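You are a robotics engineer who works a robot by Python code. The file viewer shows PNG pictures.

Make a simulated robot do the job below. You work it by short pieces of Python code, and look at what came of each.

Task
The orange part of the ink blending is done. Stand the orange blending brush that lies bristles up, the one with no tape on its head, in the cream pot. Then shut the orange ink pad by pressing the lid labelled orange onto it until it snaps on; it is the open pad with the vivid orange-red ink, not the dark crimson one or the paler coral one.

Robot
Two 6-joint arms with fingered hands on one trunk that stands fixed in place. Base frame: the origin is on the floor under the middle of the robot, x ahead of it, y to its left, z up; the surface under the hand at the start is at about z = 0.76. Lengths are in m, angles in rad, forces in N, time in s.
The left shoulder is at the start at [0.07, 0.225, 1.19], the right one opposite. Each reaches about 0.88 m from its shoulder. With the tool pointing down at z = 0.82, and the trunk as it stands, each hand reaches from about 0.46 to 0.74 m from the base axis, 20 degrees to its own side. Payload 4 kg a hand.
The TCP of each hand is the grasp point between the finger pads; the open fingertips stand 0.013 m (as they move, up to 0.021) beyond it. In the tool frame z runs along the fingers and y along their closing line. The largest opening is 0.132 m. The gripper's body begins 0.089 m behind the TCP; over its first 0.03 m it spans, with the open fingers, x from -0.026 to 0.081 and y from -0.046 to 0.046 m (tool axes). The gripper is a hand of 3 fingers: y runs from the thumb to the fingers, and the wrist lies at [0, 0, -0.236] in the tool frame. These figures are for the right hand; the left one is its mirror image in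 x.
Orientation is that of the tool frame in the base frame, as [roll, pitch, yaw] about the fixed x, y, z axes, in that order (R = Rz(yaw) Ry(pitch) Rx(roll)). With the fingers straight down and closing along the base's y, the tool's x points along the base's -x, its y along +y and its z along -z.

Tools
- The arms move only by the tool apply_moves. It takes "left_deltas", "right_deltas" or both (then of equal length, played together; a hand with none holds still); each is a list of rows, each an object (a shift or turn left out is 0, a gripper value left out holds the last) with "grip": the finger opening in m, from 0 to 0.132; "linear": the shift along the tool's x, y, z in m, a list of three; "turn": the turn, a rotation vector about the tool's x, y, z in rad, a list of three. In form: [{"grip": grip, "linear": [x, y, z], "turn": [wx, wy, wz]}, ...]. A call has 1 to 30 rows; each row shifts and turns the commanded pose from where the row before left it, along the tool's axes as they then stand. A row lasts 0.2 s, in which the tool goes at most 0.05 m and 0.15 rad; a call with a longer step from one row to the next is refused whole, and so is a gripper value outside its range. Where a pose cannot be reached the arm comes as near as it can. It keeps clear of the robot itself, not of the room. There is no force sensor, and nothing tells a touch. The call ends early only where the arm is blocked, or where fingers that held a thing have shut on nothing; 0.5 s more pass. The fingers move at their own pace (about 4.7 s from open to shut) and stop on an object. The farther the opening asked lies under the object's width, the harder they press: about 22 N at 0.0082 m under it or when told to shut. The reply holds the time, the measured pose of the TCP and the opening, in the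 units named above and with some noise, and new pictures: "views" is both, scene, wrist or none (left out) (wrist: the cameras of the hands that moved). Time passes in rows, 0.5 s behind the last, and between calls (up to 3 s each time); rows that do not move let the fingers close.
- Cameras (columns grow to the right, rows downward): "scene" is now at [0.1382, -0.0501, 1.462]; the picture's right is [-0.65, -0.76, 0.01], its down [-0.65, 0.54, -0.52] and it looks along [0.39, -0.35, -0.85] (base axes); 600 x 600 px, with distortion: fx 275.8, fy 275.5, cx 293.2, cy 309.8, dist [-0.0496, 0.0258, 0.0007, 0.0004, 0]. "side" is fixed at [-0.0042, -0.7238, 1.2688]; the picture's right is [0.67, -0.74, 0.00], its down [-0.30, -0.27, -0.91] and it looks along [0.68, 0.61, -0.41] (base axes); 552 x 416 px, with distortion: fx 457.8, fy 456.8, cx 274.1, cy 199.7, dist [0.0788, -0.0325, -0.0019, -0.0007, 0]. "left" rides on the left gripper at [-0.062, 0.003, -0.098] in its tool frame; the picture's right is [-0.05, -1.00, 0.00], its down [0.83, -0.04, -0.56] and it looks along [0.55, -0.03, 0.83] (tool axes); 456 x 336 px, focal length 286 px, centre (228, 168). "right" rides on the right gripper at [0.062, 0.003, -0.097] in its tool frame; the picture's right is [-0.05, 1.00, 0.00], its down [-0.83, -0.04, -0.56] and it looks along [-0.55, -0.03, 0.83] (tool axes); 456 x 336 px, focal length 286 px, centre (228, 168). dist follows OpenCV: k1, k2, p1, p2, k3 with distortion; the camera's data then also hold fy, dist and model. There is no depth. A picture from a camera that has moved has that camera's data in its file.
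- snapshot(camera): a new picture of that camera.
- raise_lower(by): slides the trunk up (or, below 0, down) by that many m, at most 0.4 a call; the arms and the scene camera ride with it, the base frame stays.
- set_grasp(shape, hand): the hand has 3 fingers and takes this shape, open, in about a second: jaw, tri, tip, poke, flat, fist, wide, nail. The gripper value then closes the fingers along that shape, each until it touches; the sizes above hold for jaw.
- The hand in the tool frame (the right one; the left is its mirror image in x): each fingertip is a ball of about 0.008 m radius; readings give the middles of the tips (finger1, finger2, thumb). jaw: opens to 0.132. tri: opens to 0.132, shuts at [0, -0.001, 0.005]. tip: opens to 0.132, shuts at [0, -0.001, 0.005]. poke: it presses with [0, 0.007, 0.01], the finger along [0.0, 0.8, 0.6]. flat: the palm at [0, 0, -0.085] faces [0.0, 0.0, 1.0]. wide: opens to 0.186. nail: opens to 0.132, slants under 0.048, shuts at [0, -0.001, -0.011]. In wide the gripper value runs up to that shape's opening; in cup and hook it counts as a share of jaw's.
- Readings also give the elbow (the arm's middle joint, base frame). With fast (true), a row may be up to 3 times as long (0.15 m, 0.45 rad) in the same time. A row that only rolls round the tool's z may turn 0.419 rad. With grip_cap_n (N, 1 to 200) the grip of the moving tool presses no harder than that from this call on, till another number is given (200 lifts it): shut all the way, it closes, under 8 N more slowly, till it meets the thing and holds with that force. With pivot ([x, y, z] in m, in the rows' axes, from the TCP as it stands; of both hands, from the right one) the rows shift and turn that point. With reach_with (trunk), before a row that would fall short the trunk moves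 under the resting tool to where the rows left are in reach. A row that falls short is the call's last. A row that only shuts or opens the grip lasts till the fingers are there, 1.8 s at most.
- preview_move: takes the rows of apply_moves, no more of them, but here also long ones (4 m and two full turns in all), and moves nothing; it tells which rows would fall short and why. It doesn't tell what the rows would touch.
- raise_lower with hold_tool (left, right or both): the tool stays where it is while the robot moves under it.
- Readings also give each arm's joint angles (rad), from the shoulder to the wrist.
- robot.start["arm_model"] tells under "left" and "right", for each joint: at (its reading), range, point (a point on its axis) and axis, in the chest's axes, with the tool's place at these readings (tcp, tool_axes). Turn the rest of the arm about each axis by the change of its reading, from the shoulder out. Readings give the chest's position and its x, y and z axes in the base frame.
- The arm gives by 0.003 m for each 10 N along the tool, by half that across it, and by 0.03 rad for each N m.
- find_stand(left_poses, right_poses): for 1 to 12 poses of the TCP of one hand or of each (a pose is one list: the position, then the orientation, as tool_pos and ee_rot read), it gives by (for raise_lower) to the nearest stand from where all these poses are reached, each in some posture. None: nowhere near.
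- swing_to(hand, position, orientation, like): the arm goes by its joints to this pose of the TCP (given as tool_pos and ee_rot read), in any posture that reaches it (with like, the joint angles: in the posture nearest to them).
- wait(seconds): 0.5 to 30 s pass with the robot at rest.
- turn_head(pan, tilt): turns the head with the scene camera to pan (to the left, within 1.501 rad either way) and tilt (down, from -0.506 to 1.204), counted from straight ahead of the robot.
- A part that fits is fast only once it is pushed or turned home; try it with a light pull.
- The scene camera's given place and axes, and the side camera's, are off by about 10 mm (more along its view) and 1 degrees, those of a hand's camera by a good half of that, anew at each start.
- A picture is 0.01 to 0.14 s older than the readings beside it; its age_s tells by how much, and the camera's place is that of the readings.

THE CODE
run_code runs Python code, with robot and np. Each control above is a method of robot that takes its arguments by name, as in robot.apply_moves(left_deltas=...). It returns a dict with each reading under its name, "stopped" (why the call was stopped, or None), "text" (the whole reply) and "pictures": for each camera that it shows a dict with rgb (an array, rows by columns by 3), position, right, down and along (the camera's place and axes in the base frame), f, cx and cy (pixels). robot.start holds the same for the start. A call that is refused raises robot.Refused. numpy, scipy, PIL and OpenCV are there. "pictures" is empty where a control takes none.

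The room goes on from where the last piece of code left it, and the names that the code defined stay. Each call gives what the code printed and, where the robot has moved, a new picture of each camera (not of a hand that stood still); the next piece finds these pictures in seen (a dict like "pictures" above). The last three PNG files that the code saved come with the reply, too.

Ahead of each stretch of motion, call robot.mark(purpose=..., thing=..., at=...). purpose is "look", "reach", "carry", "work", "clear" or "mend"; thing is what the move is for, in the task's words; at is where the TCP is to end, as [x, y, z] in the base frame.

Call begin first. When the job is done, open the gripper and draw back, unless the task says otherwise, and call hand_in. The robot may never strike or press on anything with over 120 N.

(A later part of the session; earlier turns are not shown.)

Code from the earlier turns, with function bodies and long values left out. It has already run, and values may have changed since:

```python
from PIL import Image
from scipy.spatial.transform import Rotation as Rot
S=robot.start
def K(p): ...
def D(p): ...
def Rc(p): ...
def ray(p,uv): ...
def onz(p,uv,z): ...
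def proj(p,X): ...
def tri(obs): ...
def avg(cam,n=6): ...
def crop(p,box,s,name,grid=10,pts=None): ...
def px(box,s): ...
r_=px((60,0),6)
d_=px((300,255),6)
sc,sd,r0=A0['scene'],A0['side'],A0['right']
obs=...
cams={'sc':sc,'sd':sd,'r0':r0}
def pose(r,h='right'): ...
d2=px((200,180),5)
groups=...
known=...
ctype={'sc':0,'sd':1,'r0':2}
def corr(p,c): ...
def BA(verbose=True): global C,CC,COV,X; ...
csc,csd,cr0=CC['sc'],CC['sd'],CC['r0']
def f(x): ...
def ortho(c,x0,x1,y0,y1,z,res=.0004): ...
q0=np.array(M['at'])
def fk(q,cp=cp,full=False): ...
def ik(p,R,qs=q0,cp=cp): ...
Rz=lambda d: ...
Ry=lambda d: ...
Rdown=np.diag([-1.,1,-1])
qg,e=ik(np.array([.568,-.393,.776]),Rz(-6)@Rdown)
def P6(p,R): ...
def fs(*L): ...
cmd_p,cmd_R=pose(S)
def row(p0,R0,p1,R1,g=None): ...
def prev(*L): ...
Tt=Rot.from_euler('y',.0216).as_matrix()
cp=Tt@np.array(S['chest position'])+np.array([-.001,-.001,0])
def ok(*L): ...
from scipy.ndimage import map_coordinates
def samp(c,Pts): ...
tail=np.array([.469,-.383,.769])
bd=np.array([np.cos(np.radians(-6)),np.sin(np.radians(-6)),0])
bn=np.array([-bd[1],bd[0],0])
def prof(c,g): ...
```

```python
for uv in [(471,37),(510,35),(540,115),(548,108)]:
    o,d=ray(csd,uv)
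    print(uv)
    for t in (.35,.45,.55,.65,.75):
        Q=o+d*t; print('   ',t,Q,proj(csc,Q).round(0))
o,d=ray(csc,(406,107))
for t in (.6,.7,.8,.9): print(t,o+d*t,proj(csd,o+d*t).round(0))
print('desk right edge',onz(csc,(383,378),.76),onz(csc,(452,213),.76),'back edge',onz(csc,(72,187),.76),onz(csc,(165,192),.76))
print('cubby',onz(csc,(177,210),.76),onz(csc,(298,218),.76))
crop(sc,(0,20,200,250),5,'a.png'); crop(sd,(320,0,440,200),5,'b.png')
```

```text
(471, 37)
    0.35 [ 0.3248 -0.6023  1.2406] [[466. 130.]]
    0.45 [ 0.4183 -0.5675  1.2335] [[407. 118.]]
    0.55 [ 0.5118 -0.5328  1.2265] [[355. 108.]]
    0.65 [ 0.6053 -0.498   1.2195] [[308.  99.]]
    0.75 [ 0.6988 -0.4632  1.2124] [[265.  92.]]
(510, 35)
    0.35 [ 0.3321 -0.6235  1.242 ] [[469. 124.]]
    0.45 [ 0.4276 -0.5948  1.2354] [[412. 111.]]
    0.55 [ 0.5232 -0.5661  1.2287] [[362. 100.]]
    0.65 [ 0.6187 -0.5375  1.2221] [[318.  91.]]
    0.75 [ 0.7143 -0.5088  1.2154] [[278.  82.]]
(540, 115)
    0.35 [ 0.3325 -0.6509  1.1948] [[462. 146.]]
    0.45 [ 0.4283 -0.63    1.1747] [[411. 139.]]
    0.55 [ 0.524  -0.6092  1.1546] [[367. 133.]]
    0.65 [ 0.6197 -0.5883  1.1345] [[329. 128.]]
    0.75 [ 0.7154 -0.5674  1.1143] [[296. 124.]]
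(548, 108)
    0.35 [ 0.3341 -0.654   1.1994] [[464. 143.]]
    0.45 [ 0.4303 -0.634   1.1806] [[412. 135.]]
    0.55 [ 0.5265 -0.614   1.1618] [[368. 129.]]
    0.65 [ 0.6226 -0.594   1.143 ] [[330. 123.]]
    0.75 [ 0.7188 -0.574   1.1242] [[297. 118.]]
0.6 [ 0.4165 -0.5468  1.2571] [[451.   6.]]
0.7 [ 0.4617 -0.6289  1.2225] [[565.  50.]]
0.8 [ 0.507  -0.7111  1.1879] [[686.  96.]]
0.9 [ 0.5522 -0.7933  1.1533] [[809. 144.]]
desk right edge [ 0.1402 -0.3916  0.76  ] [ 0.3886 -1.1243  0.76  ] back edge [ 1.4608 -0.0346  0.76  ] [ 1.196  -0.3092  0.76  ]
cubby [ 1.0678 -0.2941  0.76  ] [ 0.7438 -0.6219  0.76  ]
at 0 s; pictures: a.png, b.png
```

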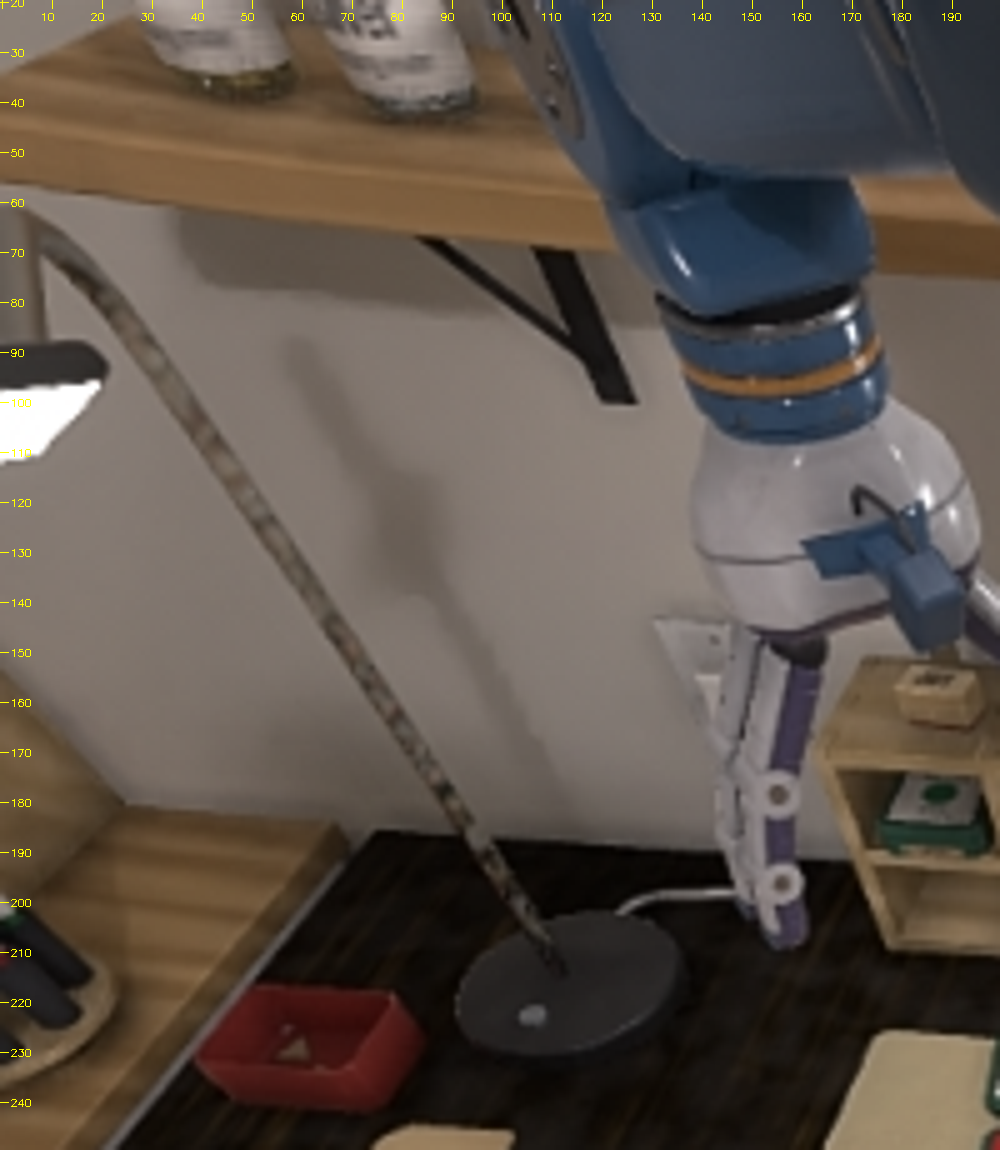

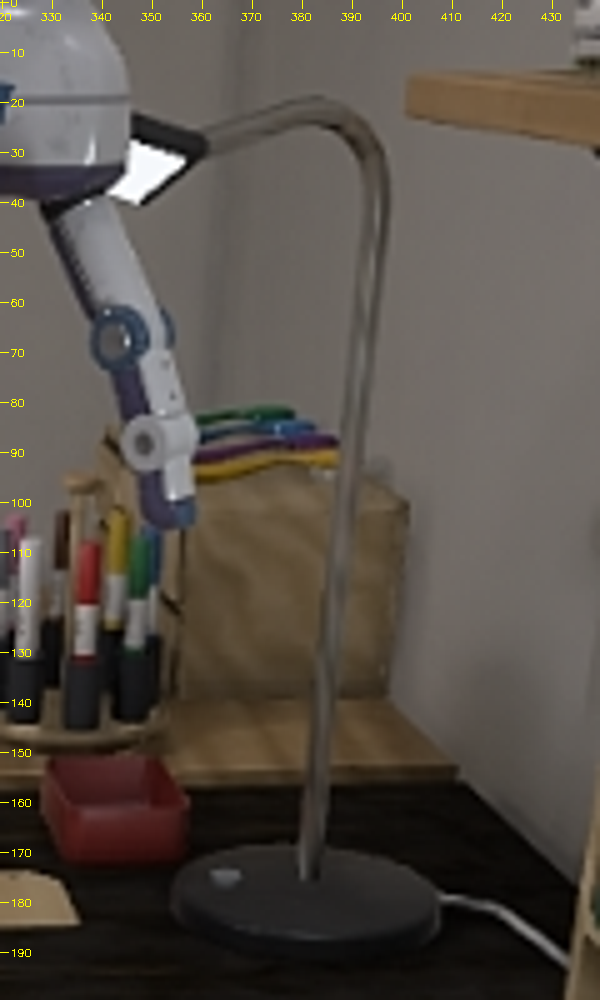

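```python
from scipy.spatial.transform import Slerp
def ease(n):
    t=np.arange(1,n+1)/n; return .5*t+.5*(.5-.5*np.cos(np.pi*t))
def seg(p0,R0,p1,R1,n,e=True):
    sl=Slerp([0,1],Rot.from_matrix([R0,R1])); ts=ease(n) if e else np.arange(1,n+1)/n
    return [(np.array(p0)+(np.array(p1)-p0)*t,sl(min(t,1)).as_matrix()) for t in ts]
def rows_of(path,grips=None):
    p,R=cmd_p,cmd_R; rows=[]
    for i,(p1,R1) in enumerate(path):
        rows.append(row(p,R,p1,R1,(grips or {}).get(i))); p,R=np.array(p1),R1
    return rows
def go(path,grips=None,**kw):
    global cmd_p,cmd_R,last
    last=robot.apply_moves(right_deltas=rows_of(path,grips),**kw)
    cmd_p,cmd_R=np.array(path[-1][0]),path[-1][1]
    rep(last); return last
def rep(r):
    p,R=pose(r)
    print('stopped',r['stopped'],'t',r['time'],'pos',p,'err',p-cmd_p,'rot err',Rot.from_matrix(R@cmd_R.T).as_rotvec(),'w',r['right_gripper_width'])
    print('tips',r['right_fingertips'],'q',r['right_joint angles'],'elbow',r['right_elbow'],'chest',r['chest position'],r['chest axes'][2],'left',r['left_tool_pos'])
    if r['stopped']: print(r['text'])
Rg=Rz(-6)@Rdown
pg=tail+bd*.097
pre=np.array([pg[0],pg[1],.835])
robot.mark(purpose='reach',thing='orange blending brush that lies bristles up',at=[float(pg[0]),float(pg[1]),.768])
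r=robot.set_grasp(shape='nail',hand='right'); rep(r)
path=seg(cmd_p,cmd_R,pre,Rg,16)
print(robot.preview_move(right_deltas=rows_of(path))['text'])
go(path,{0:.022})
```

```text
stopped None t 0.9 pos [ 0.6621 -0.2267  1.1139] err [ 0.0002 -0.0005  0.0005] rot err [0. 0. 0.] w 0.1318
tips [[0.0122, 0.0734, 0.0045], [-0.0118, 0.0744, 0.0054], [-0.0002, -0.0751, 0.004]] q [2.361, 0.0, 0.0, 0.997, 0.0, -1.344, -1.571] elbow [0.3193, -0.2268, 1.3971] chest [0.0227, -0.0003, 1.1884] [0.0191, 0.0, 0.9998] left [0.6603, 0.225, 1.0764]
every row is in reach
right fingertips at the last pose, as now bent (base frame): [[0.562, -0.317, 0.83], [0.586, -0.319, 0.83], [0.558, -0.466, 0.831]]
stopped None t 5.3 pos [ 0.5662 -0.3933  0.8363] err [ 0.0007 -0.0002  0.0013] rot err [ 0.001  -0.0061  0.0051] w 0.0227
tips [[0.0123, 0.0189, -0.0117], [-0.0121, 0.0191, -0.0105], [-0.0002, -0.0206, -0.0114]] q [2.133, 0.456, 0.0, 1.473, -0.389, -0.627, -1.548] elbow [0.3275, -0.366, 1.3211] chest [0.0229, -0.0003, 1.1884] [0.0191, 0.0, 0.9998] left [0.6604, 0.225, 1.0764]
at 5 s; pictures: scene, right, side
```

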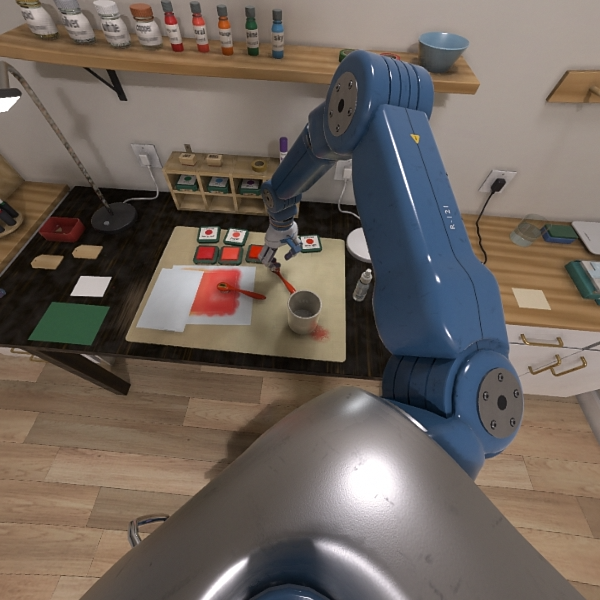

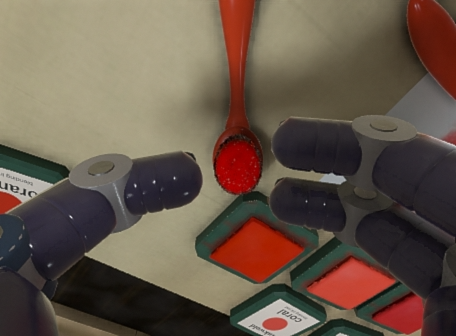

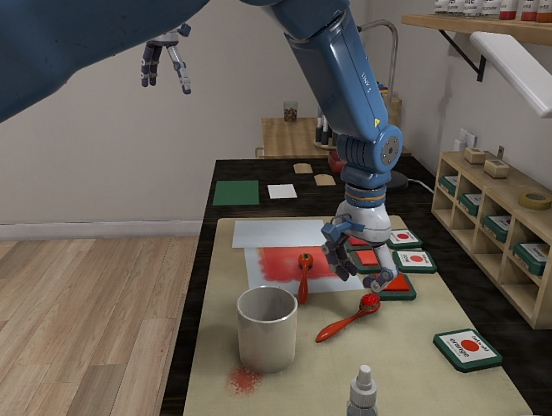

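```python
st1=last
A1={c:avg(c) for c in ['scene','side','right']}
r1=A1['right']
crop(r1,(150,0,330,200),6,'a.png')
crop(r1,(180,180,456,336),5,'b.png')
p,R=pose(last); T1=p+np.array(last['right_fingertips'])@R.T
crop(A1['side'],(310,200,420,345),8,'c.png',pts=proj(csd,T1))
print(proj(corr(r1,C[2]),T1)); 
for k in ['padNR','padNL','padFL','padFR','cdot']: print(k,proj(corr(r1,C[2]),X[k]))
```

```text
[[295.4002 135.5994]
 [289.8817 194.3462]
 [175.3745 172.5556]]
padNR [[250.2618 214.2258]]
padNL [[301.8785 245.2891]]
padFL [[257.6302 278.6111]]
padFR [[207.1776 252.8516]]
cdot [[272.1707 319.8118]]
at 5 s; pictures: a.png, b.png, c.png
```

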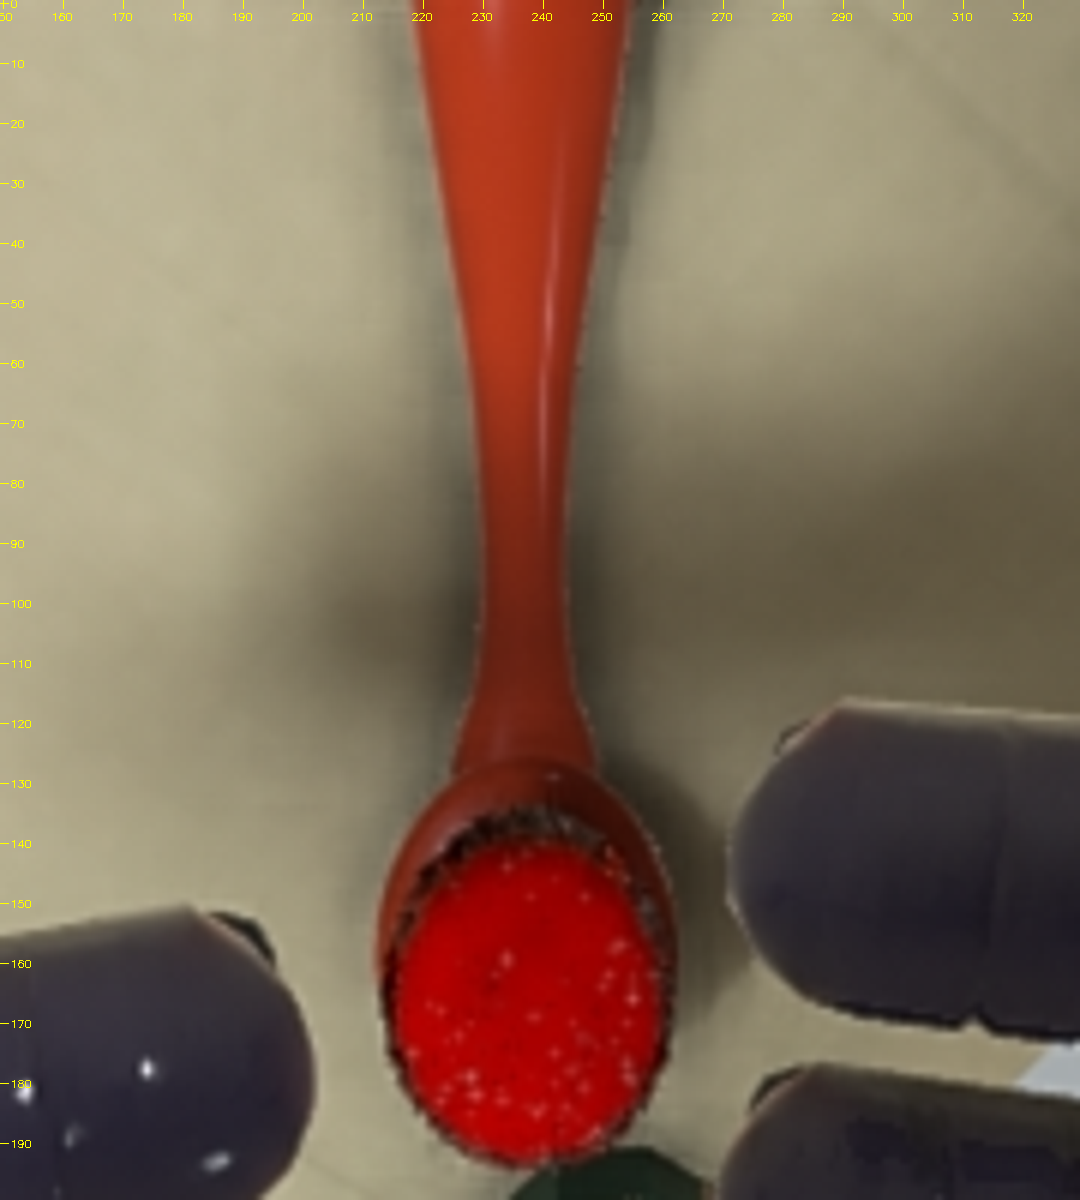

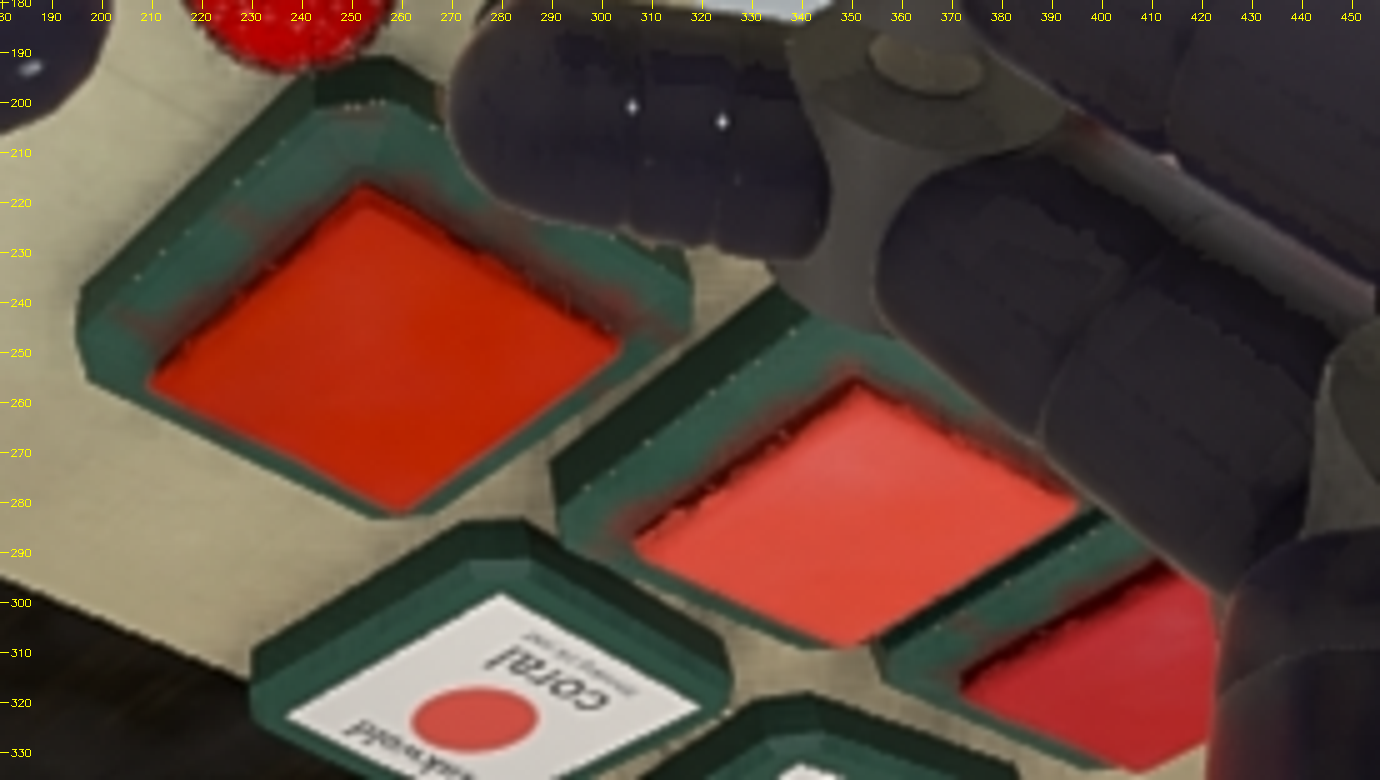

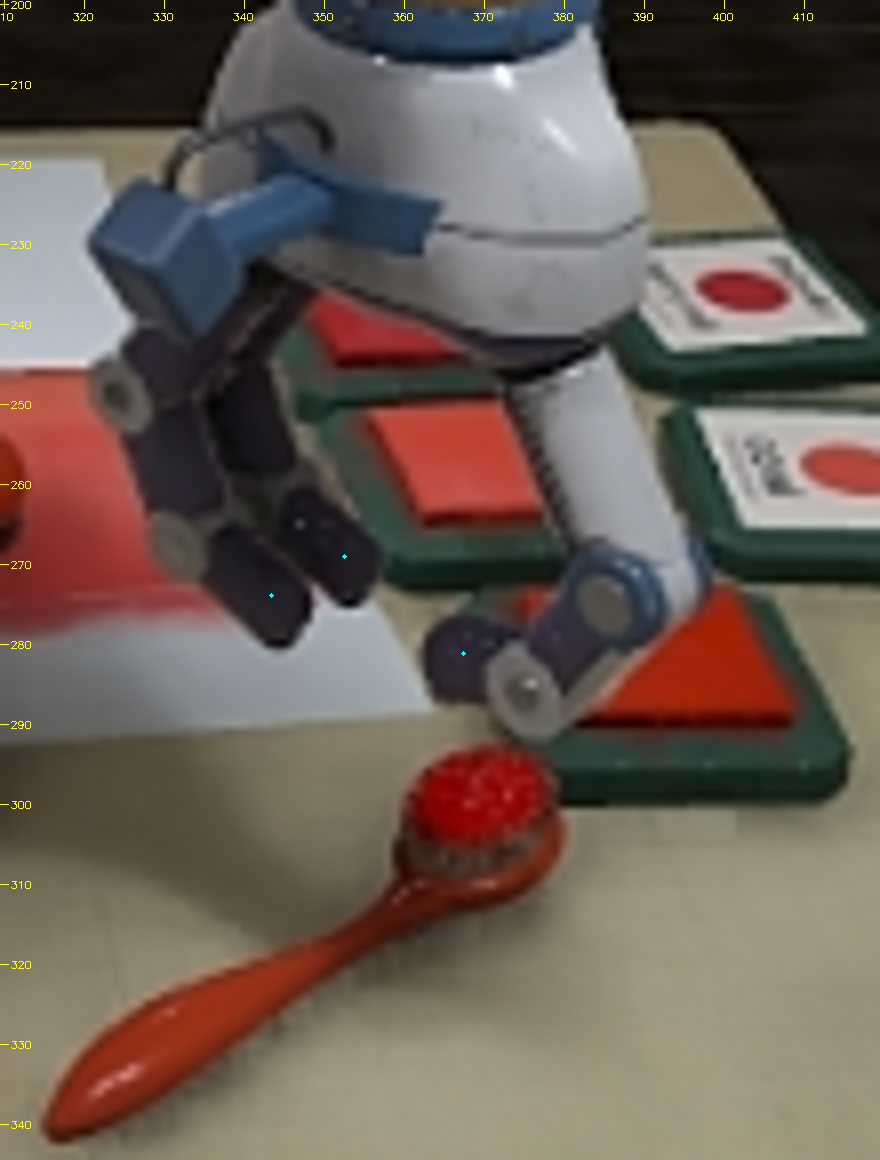

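```python
cams['r1']=r1; ctype['r1']=2
b_=px((180,180),5); a_=px((150,0),6)
obs['padNL'].append(('r1',b_(623,347),.6)); obs['padFL'].append(('r1',b_(398,515),.6)); obs['padFR'].append(('r1',b_(146,385),.6)); obs['padNR'].append(('r1',b_(366,201),1.2)); obs['cdot'].append(('r1',b_(475,719),.5))
e_=px((310,200),8)
obs['clNR']=[('r1',b_(502,593)),('r0',r_(471,606)),('sd',d2(1010,435))]
obs['clNL']=[('r1',b_(701,707)),('r0',r_(646,759)),('sd',d2(984,356))]
obs['clFR']=[('r1',b_(285,717)),('r0',r_(338,747)),('sd',d2(1163,433))]
groups[3][0].extend(['clNR','clNL','clFR'])
known+=[('r1',T1[0],(297,142),4),('r1',T1[1],(293,200),4),('r1',T1[2],(175,179),4),
('sd',T1[0],e_(273,602),1),('sd',T1[1],e_(345,562),1),('sd',T1[2],e_(464,660),1)]
BA()
csc,csd,cr0,cr1=CC['sc'],CC['sd'],CC['r0'],CC['r1']
for g in np.arange(.05,.125,.01):
    a,b=prof(cr1,g),prof(csd,g); dz=(b[0]-a[0])/(a[2]-b[2])
    print(round(g,3),'z',round(.769+dz,4),'lat',round(a[0]+a[2]*dz,4),'w',round(a[1]/np.hypot(1,a[2]),4),round(b[1]/np.hypot(1,b[2]),4))
Image.fromarray(ortho(cr1,.50,.76,-.48,-.30,.767,.00025)).save('a.png')
crop(A1['scene'],(320,140,420,320),6,'b.png')
```

```text
rms 0.5919931830271777
[[-0.0023 -0.0093  0.0048 -0.0133  0.021  -0.0038]
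 [ 0.0036  0.0023  0.007   0.0098 -0.0028 -0.0001]
 [-0.0026  0.0014  0.0114 -0.0037 -0.0088 -0.0096]]
padNR [ 0.6518 -0.3927  0.7813] [0.0014 0.0008 0.0012] [1.3, 0.2, 0.3, 1.1]
padNL [ 0.6887 -0.3574  0.7813] [0.0014 0.0008 0.0012] [0.5, 0.3, 0.1, 0.3]
padFL [ 0.7257 -0.3944  0.7813] [0.0016 0.0008 0.0012] [0.6, 0.1, 0.2, 0.2]
padFR [ 0.6875 -0.4302  0.7813] [0.0015 0.0008 0.0012] [0.9, 0.3, 0.2, 0.3]
paperFR [ 0.6536 -0.3576  0.7651] [0.0014 0.0009 0.0013] [0.4, 0.3, 0.3]
odot [ 0.6196 -0.5641  0.7754] [0.0017 0.001  0.0012] [0.2, 0.1]
labNL [ 0.6083 -0.5204  0.7754] [0.0016 0.001  0.0012] [0.1, 0.1]
labFL [ 0.6567 -0.5534  0.7755] [0.0018 0.001  0.0012] [0.7, 0.2]
labNR [ 0.5757 -0.5701  0.7755] [0.0016 0.001  0.0012] [0.8, 0.2]
cdot [ 0.8045 -0.3858  0.7754] [0.0017 0.001  0.0012] [0.1, 0.6, 0.2, 0.3]
bristle [ 0.6058 -0.3969  0.787 ] [0.0018 0.001  0.0016] [0.1, 0.1]
tail2 [ 0.5327 -0.3063  0.7712] [0.0016 0.0011 0.0016] [0.0, 0.0]
maskFR [ 0.7398 -0.2154  0.7662] [0.0016 0.001  0.0014] [0.9, 0.9, 0.3]
maskFL [ 0.8401 -0.1206  0.7653] [0.0019 0.0012 0.0013] [0.4, 0.1, 0.2]
maskNL [0.6914 0.0352 0.7653] [0.0016 0.0013 0.0013] [0.1, 0.3, 0.1]
maskNR [ 0.5918 -0.0594  0.7656] [0.0015 0.0013 0.0013] [0.2, 0.2]
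paperFL [ 0.8286 -0.1537  0.7652] [0.0019 0.0012 0.0013] [0.1, 0.4, 0.2]
whFR [0.9118 0.019  0.7622] [0.0024 0.0017 0.0017] [0.1, 0.2, 0.1]
whNR [0.8554 0.0701 0.7622] [0.0022 0.0018 0.0017] [0.1, 0.1, 0.1]
whFL [0.9803 0.0946 0.7624] [0.0029 0.0021 0.0017] [0.2, 0.1, 0.2]
whNL [0.9234 0.1449 0.7622] [0.0029 0.0023 0.0017] [0.3, 0.3]
grFR [0.8067 0.0662 0.7621] [0.0023 0.0019 0.0017] [0.1, 0.2]
grNR [0.7189 0.154  0.7622] [0.0021 0.002  0.0017] [0.1, 0.2]
grFL [0.9337 0.1922 0.7624] [0.003  0.0025 0.0017] [0.1, 0.3]
bdot [ 0.8749 -0.3179  0.7755] [0.0019 0.0011 0.0012] [0.1, 0.2, 0.1]
lampbtn [ 1.1277 -0.0608  0.7891] [0.0041 0.0021 0.0026] [0.1, 0.1, 0.1]
clNR [ 0.7601 -0.3782  0.7755] [0.0016 0.0009 0.0012] [0.3, 0.2, 1.2]
clNL [ 0.8056 -0.3409  0.7754] [0.0017 0.001  0.0012] [0.1, 0.3, 0.2]
clFR [ 0.7982 -0.4233  0.7755] [0.0017 0.001  0.0012] [0.2, 0.3, 0.1]
sd [[-0.0318  0.0997]]
sd [[-0.0275  0.139 ]]
sd [[-0.2668 -0.3162]]
sd [[ 0.4437 -0.1561]]
sd [[0.2397 0.0294]]
sd [[ 0.0882 -0.2825]]
sc [[-0.1622 -0.9434]]
sc [[-0.545   0.1689]]
r0 [[-0.3976  0.2026]]
r0 [[-1.2452  0.8893]]
r0 [[1.5471 1.9695]]
r1 [[ 1.0989 -1.0291]]
r1 [[-0.9995 -0.5192]]
r1 [[ 1.561  -1.3486]]
sd [[-0.1599  0.1995]]
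sd [[0.1665 0.3675]]
sd [[0.1449 0.3579]]
0.05 z 0.7958 lat -0.0165 w 0.017 0.0151
0.06 z 0.7717 lat 0.0016 w 0.0144 0.0134
0.07 z 0.7708 lat 0.0014 w 0.0116 0.011
0.08 z 0.7693 lat 0.0012 w 0.0088 0.0088
0.09 z 0.7681 lat 0.001 w 0.0076 0.0074
0.1 z 0.7673 lat 0.0008 w 0.0072 0.0071
0.11 z 0.7675 lat 0.0005 w 0.0094 0.0084
0.12 z 0.7686 lat -0.0001 w 0.0142 0.012
at 5 s; pictures: a.png, b.png
```

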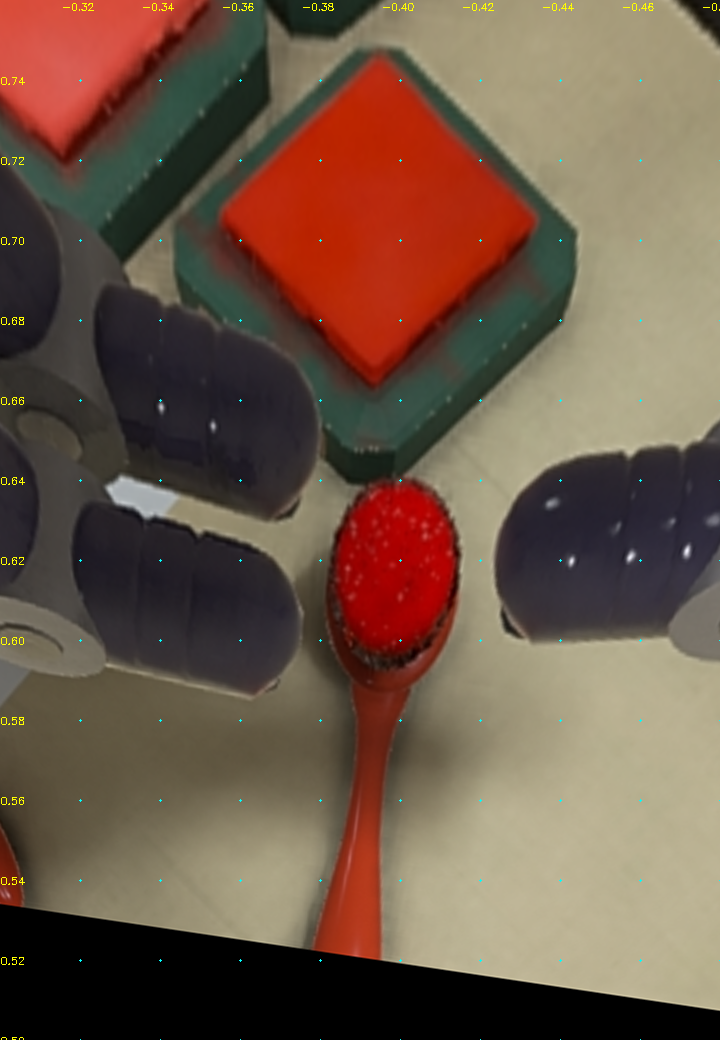

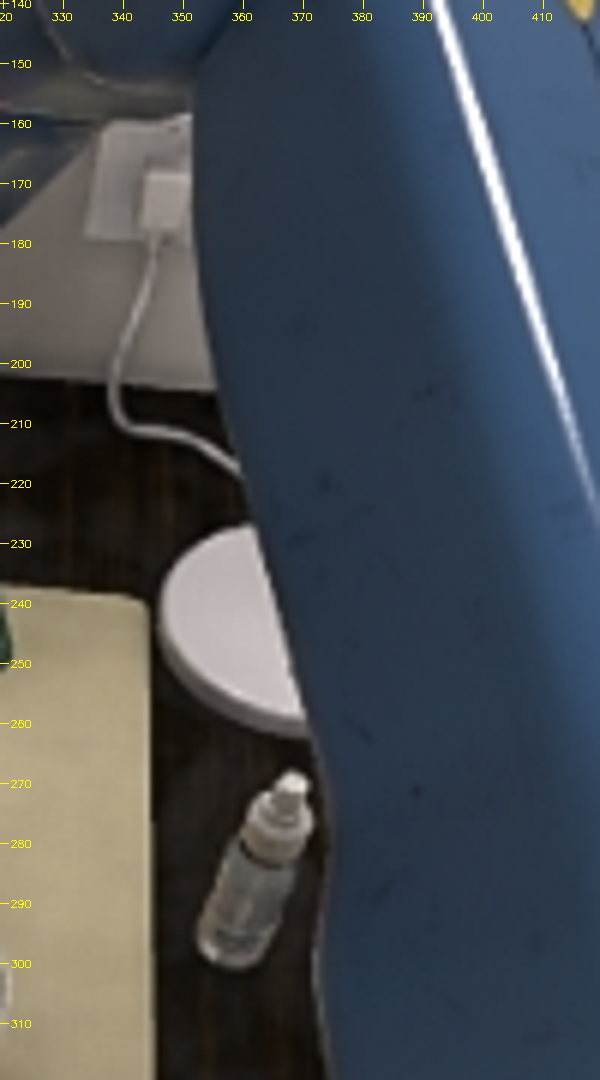

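```python
o,d=ray(csd,e_(525,690)); p,R=pose(st1); ot=R.T@(o-p); dt=R.T@d; print('thumb joint',ot+dt*(.0095-ot[0])/dt[0])
print('bottle',tri([(csc,(368,269.5)),(csd,d_(392,682))]),'lamp base',onz(csc,(370,243),.78))
pgr=np.array([.5650,-.3920,.7610]); Rg2=Rz(-6.5)@Ry(.3)@Rdown
go(seg(cmd_p,cmd_R,pgr,Rg2,7))
A2={c:avg(c,3) for c in ['side','right']}
p,R=pose(last); T=p+np.array(last['right_fingertips'])@R.T
crop(A2['side'],(305,255,415,350),9,'a.png',pts=proj(csd,T))
crop(A2['right'],(100,0,400,300),3,'b.png')
```

```text
thumb joint [ 0.0095 -0.0415 -0.02  ]
bottle (array([ 0.3632, -0.5312,  0.8885]), [0.0013, 0.0013]) lamp base [ 0.4792 -0.7174  0.78  ]
stopped None t 7.1 pos [ 0.5672 -0.3909  0.7612] err [0.0022 0.0011 0.0002] rot err [ 0.0029 -0.0066  0.0028] w 0.0227
tips [[0.0123, 0.0189, -0.0117], [-0.0121, 0.0191, -0.0105], [-0.0002, -0.0206, -0.0114]] q [1.918, 0.407, 0.0, 1.351, -0.244, -0.534, -1.637] elbow [0.3591, -0.352, 1.2636] chest [0.0231, -0.0003, 1.1884] [0.0193, 0.0, 0.9998] left [0.6605, 0.2251, 1.0763]
at 7 s; pictures: scene, right, side, a.png, b.png
```

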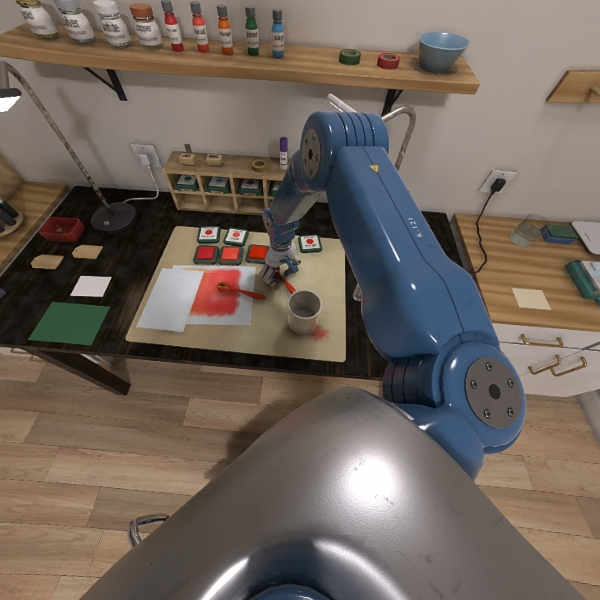

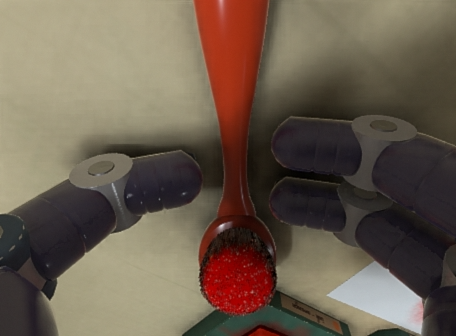

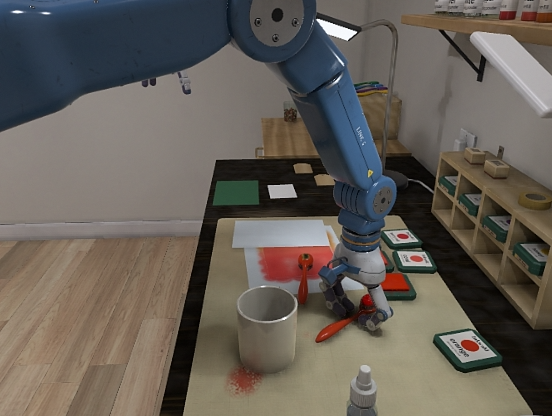

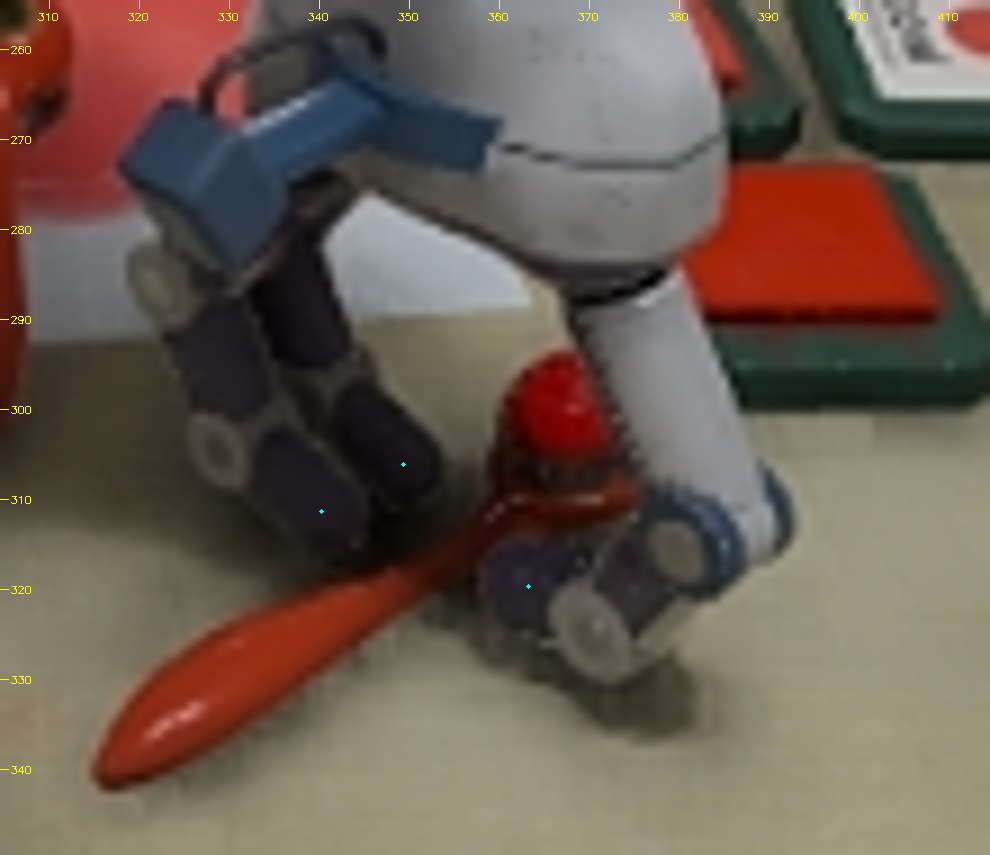

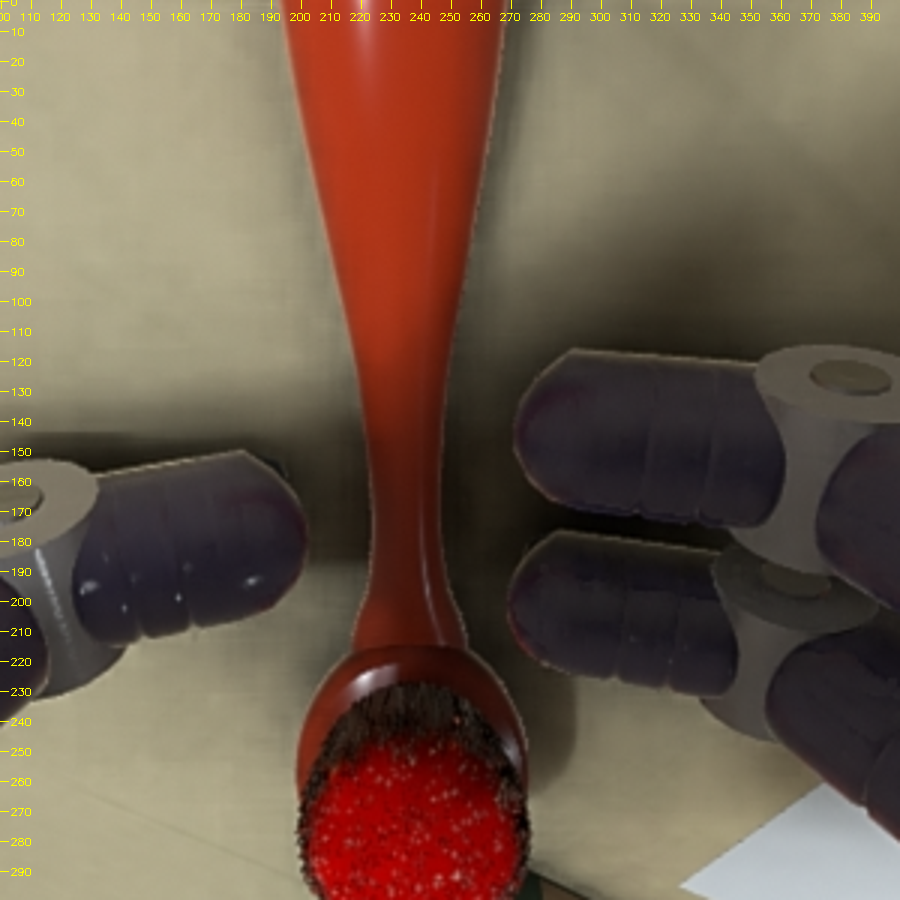

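```python
st2=last; r2c=A2['right']; cams['r2']=r2c; ctype['r2']=2
crop(r2c,(170,255,400,336),6,'a.png')
f_=px((100,0),3)
print(proj(corr(r2c,C[2]),X['paperFR']),f_(678,887),proj(corr(r2c,C[2]),X['padNR']))
obs['paperFR'].append(('r2',f_(678,887),.7))
obs['shell']=[('r2',f_(411,645),.7),('r1',a_(527,757),.7)]
BA(False); print({k:X[k] for k in ['paperFR','shell','padNR','odot']})
cr2=CC['r2']; cr1=CC['r1']; csd=CC['sd']; csc=CC['sc']
for g in np.arange(.06,.125,.01):
    a,b=prof(cr2,g),prof(csd,g); dz=(b[0]-a[0])/(a[2]-b[2])
    print(round(g,3),'z',round(.769+dz,4),'lat',round(a[0]+a[2]*dz,4),'w',round(a[1],4),round(prof(cr1,g)[1],4))
print('lamp tip',tri([(csc,(329,96)),(csd,(473,35))]))
crop(seen['scene'],(300,80,430,200),6,'b.png')
```

```text
[[327.5809 293.9459]] (325.5, 295.1666666666667) [[261.6539 329.5175]]
rms 0.5848292243967897
[[-0.0023 -0.009   0.0051 -0.0126  0.021  -0.0039]
 [ 0.0036  0.0024  0.007   0.01   -0.0027 -0.0006]
 [-0.0022  0.0011  0.0113 -0.0046 -0.0098 -0.0102]]
{'paperFR': array([ 0.6538, -0.358 ,  0.7653]), 'shell': array([ 0.5841, -0.3944,  0.7731]), 'padNR': array([ 0.6519, -0.3929,  0.7814]), 'odot': array([ 0.6197, -0.5642,  0.7756])}
0.06 z 0.7717 lat 0.0015 w 0.0148 0.0144
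0.07 z 0.771 lat 0.0013 w 0.012 0.0114
0.08 z 0.7695 lat 0.001 w 0.0088 0.0086
0.09 z 0.7683 lat 0.0009 w 0.0078 0.0076
0.1 z 0.7673 lat 0.0008 w 0.0072 0.0072
0.11 z 0.7676 lat 0.0003 w 0.0094 0.0094
0.12 z 0.7704 lat -0.0015 w 0.011 0.0142
lamp tip (array([ 0.5671, -0.5145,  1.228 ]), [0.0044, 0.0044])
at 7 s; pictures: a.png, b.png
```

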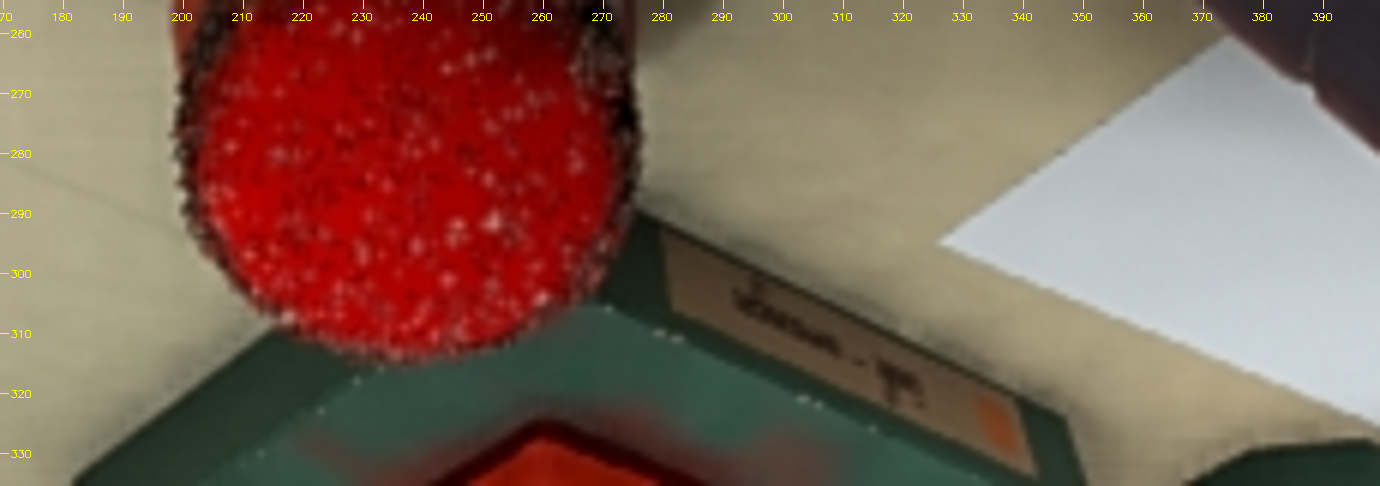

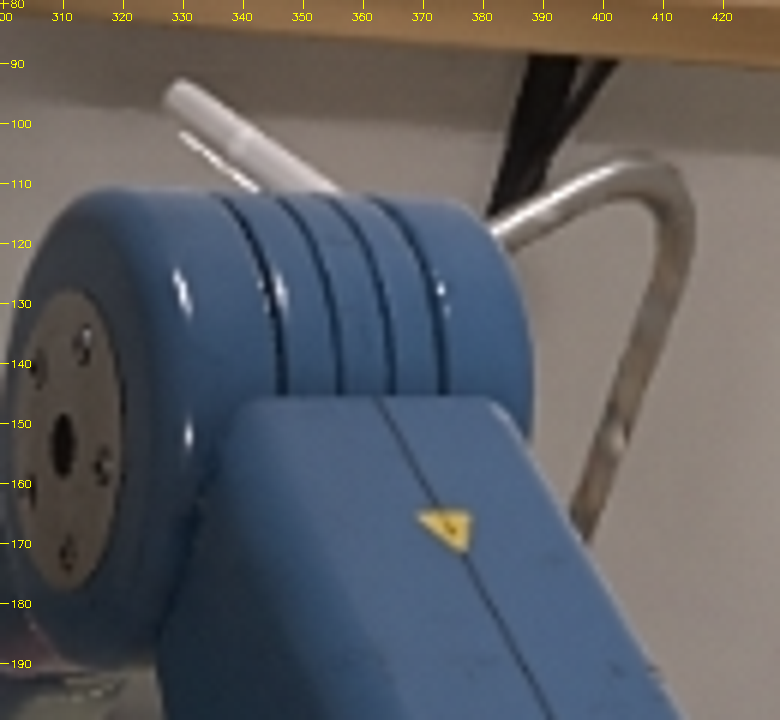

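```python
p1=cmd_p+np.array([-.0005,-.0008,-.0015])
go([(p1,cmd_R),(p1,cmd_R),(p1,cmd_R)],{1:0.0},grip_cap_n=5)
if last['right_gripper_width']>.003:
    robot.mark(purpose='carry',thing='orange blending brush',at=[.415,-.345,.875])
    go(seg(cmd_p,cmd_R,cmd_p+[0,0,.032],cmd_R,4,False))
A3={c:avg(c,3) for c in ['side','right']}
crop(A3['side'],(305,235,415,350),8,'a.png')
crop(A3['right'],(100,0,400,336),3,'b.png')
```

```text
stopped None t 9.0 pos [ 0.5662 -0.3906  0.7594] err [ 0.0017  0.0022 -0.0001] rot err [ 0.0023 -0.0116  0.0019] w 0.0064
tips [[0.013, 0.01, -0.0107], [-0.0124, 0.0102, -0.0108], [-0.0008, -0.0125, -0.0126]] q [1.916, 0.41, 0.0, 1.354, -0.246, -0.531, -1.635] elbow [0.3591, -0.352, 1.2636] chest [0.0228, -0.0002, 1.1884] [0.0191, 0.0001, 0.9998] left [0.6603, 0.2251, 1.0764]
stopped None t 10.2 pos [ 0.5662 -0.3915  0.7902] err [ 0.0017  0.0013 -0.0013] rot err [ 0.0006 -0.0094  0.0039] w 0.0052
tips [[0.0122, 0.0086, -0.0117], [-0.0123, 0.0095, -0.0116], [0.0002, -0.0119, -0.0124]] q [2.009, 0.429, 0.0, 1.412, -0.312, -0.564, -1.59] elbow [0.3462, -0.3578, 1.2874] chest [0.0229, -0.0002, 1.1884] [0.0191, 0.0001, 0.9998] left [0.6604, 0.2251, 1.0764]
at 10 s; pictures: scene, right, side, a.png, b.png
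```

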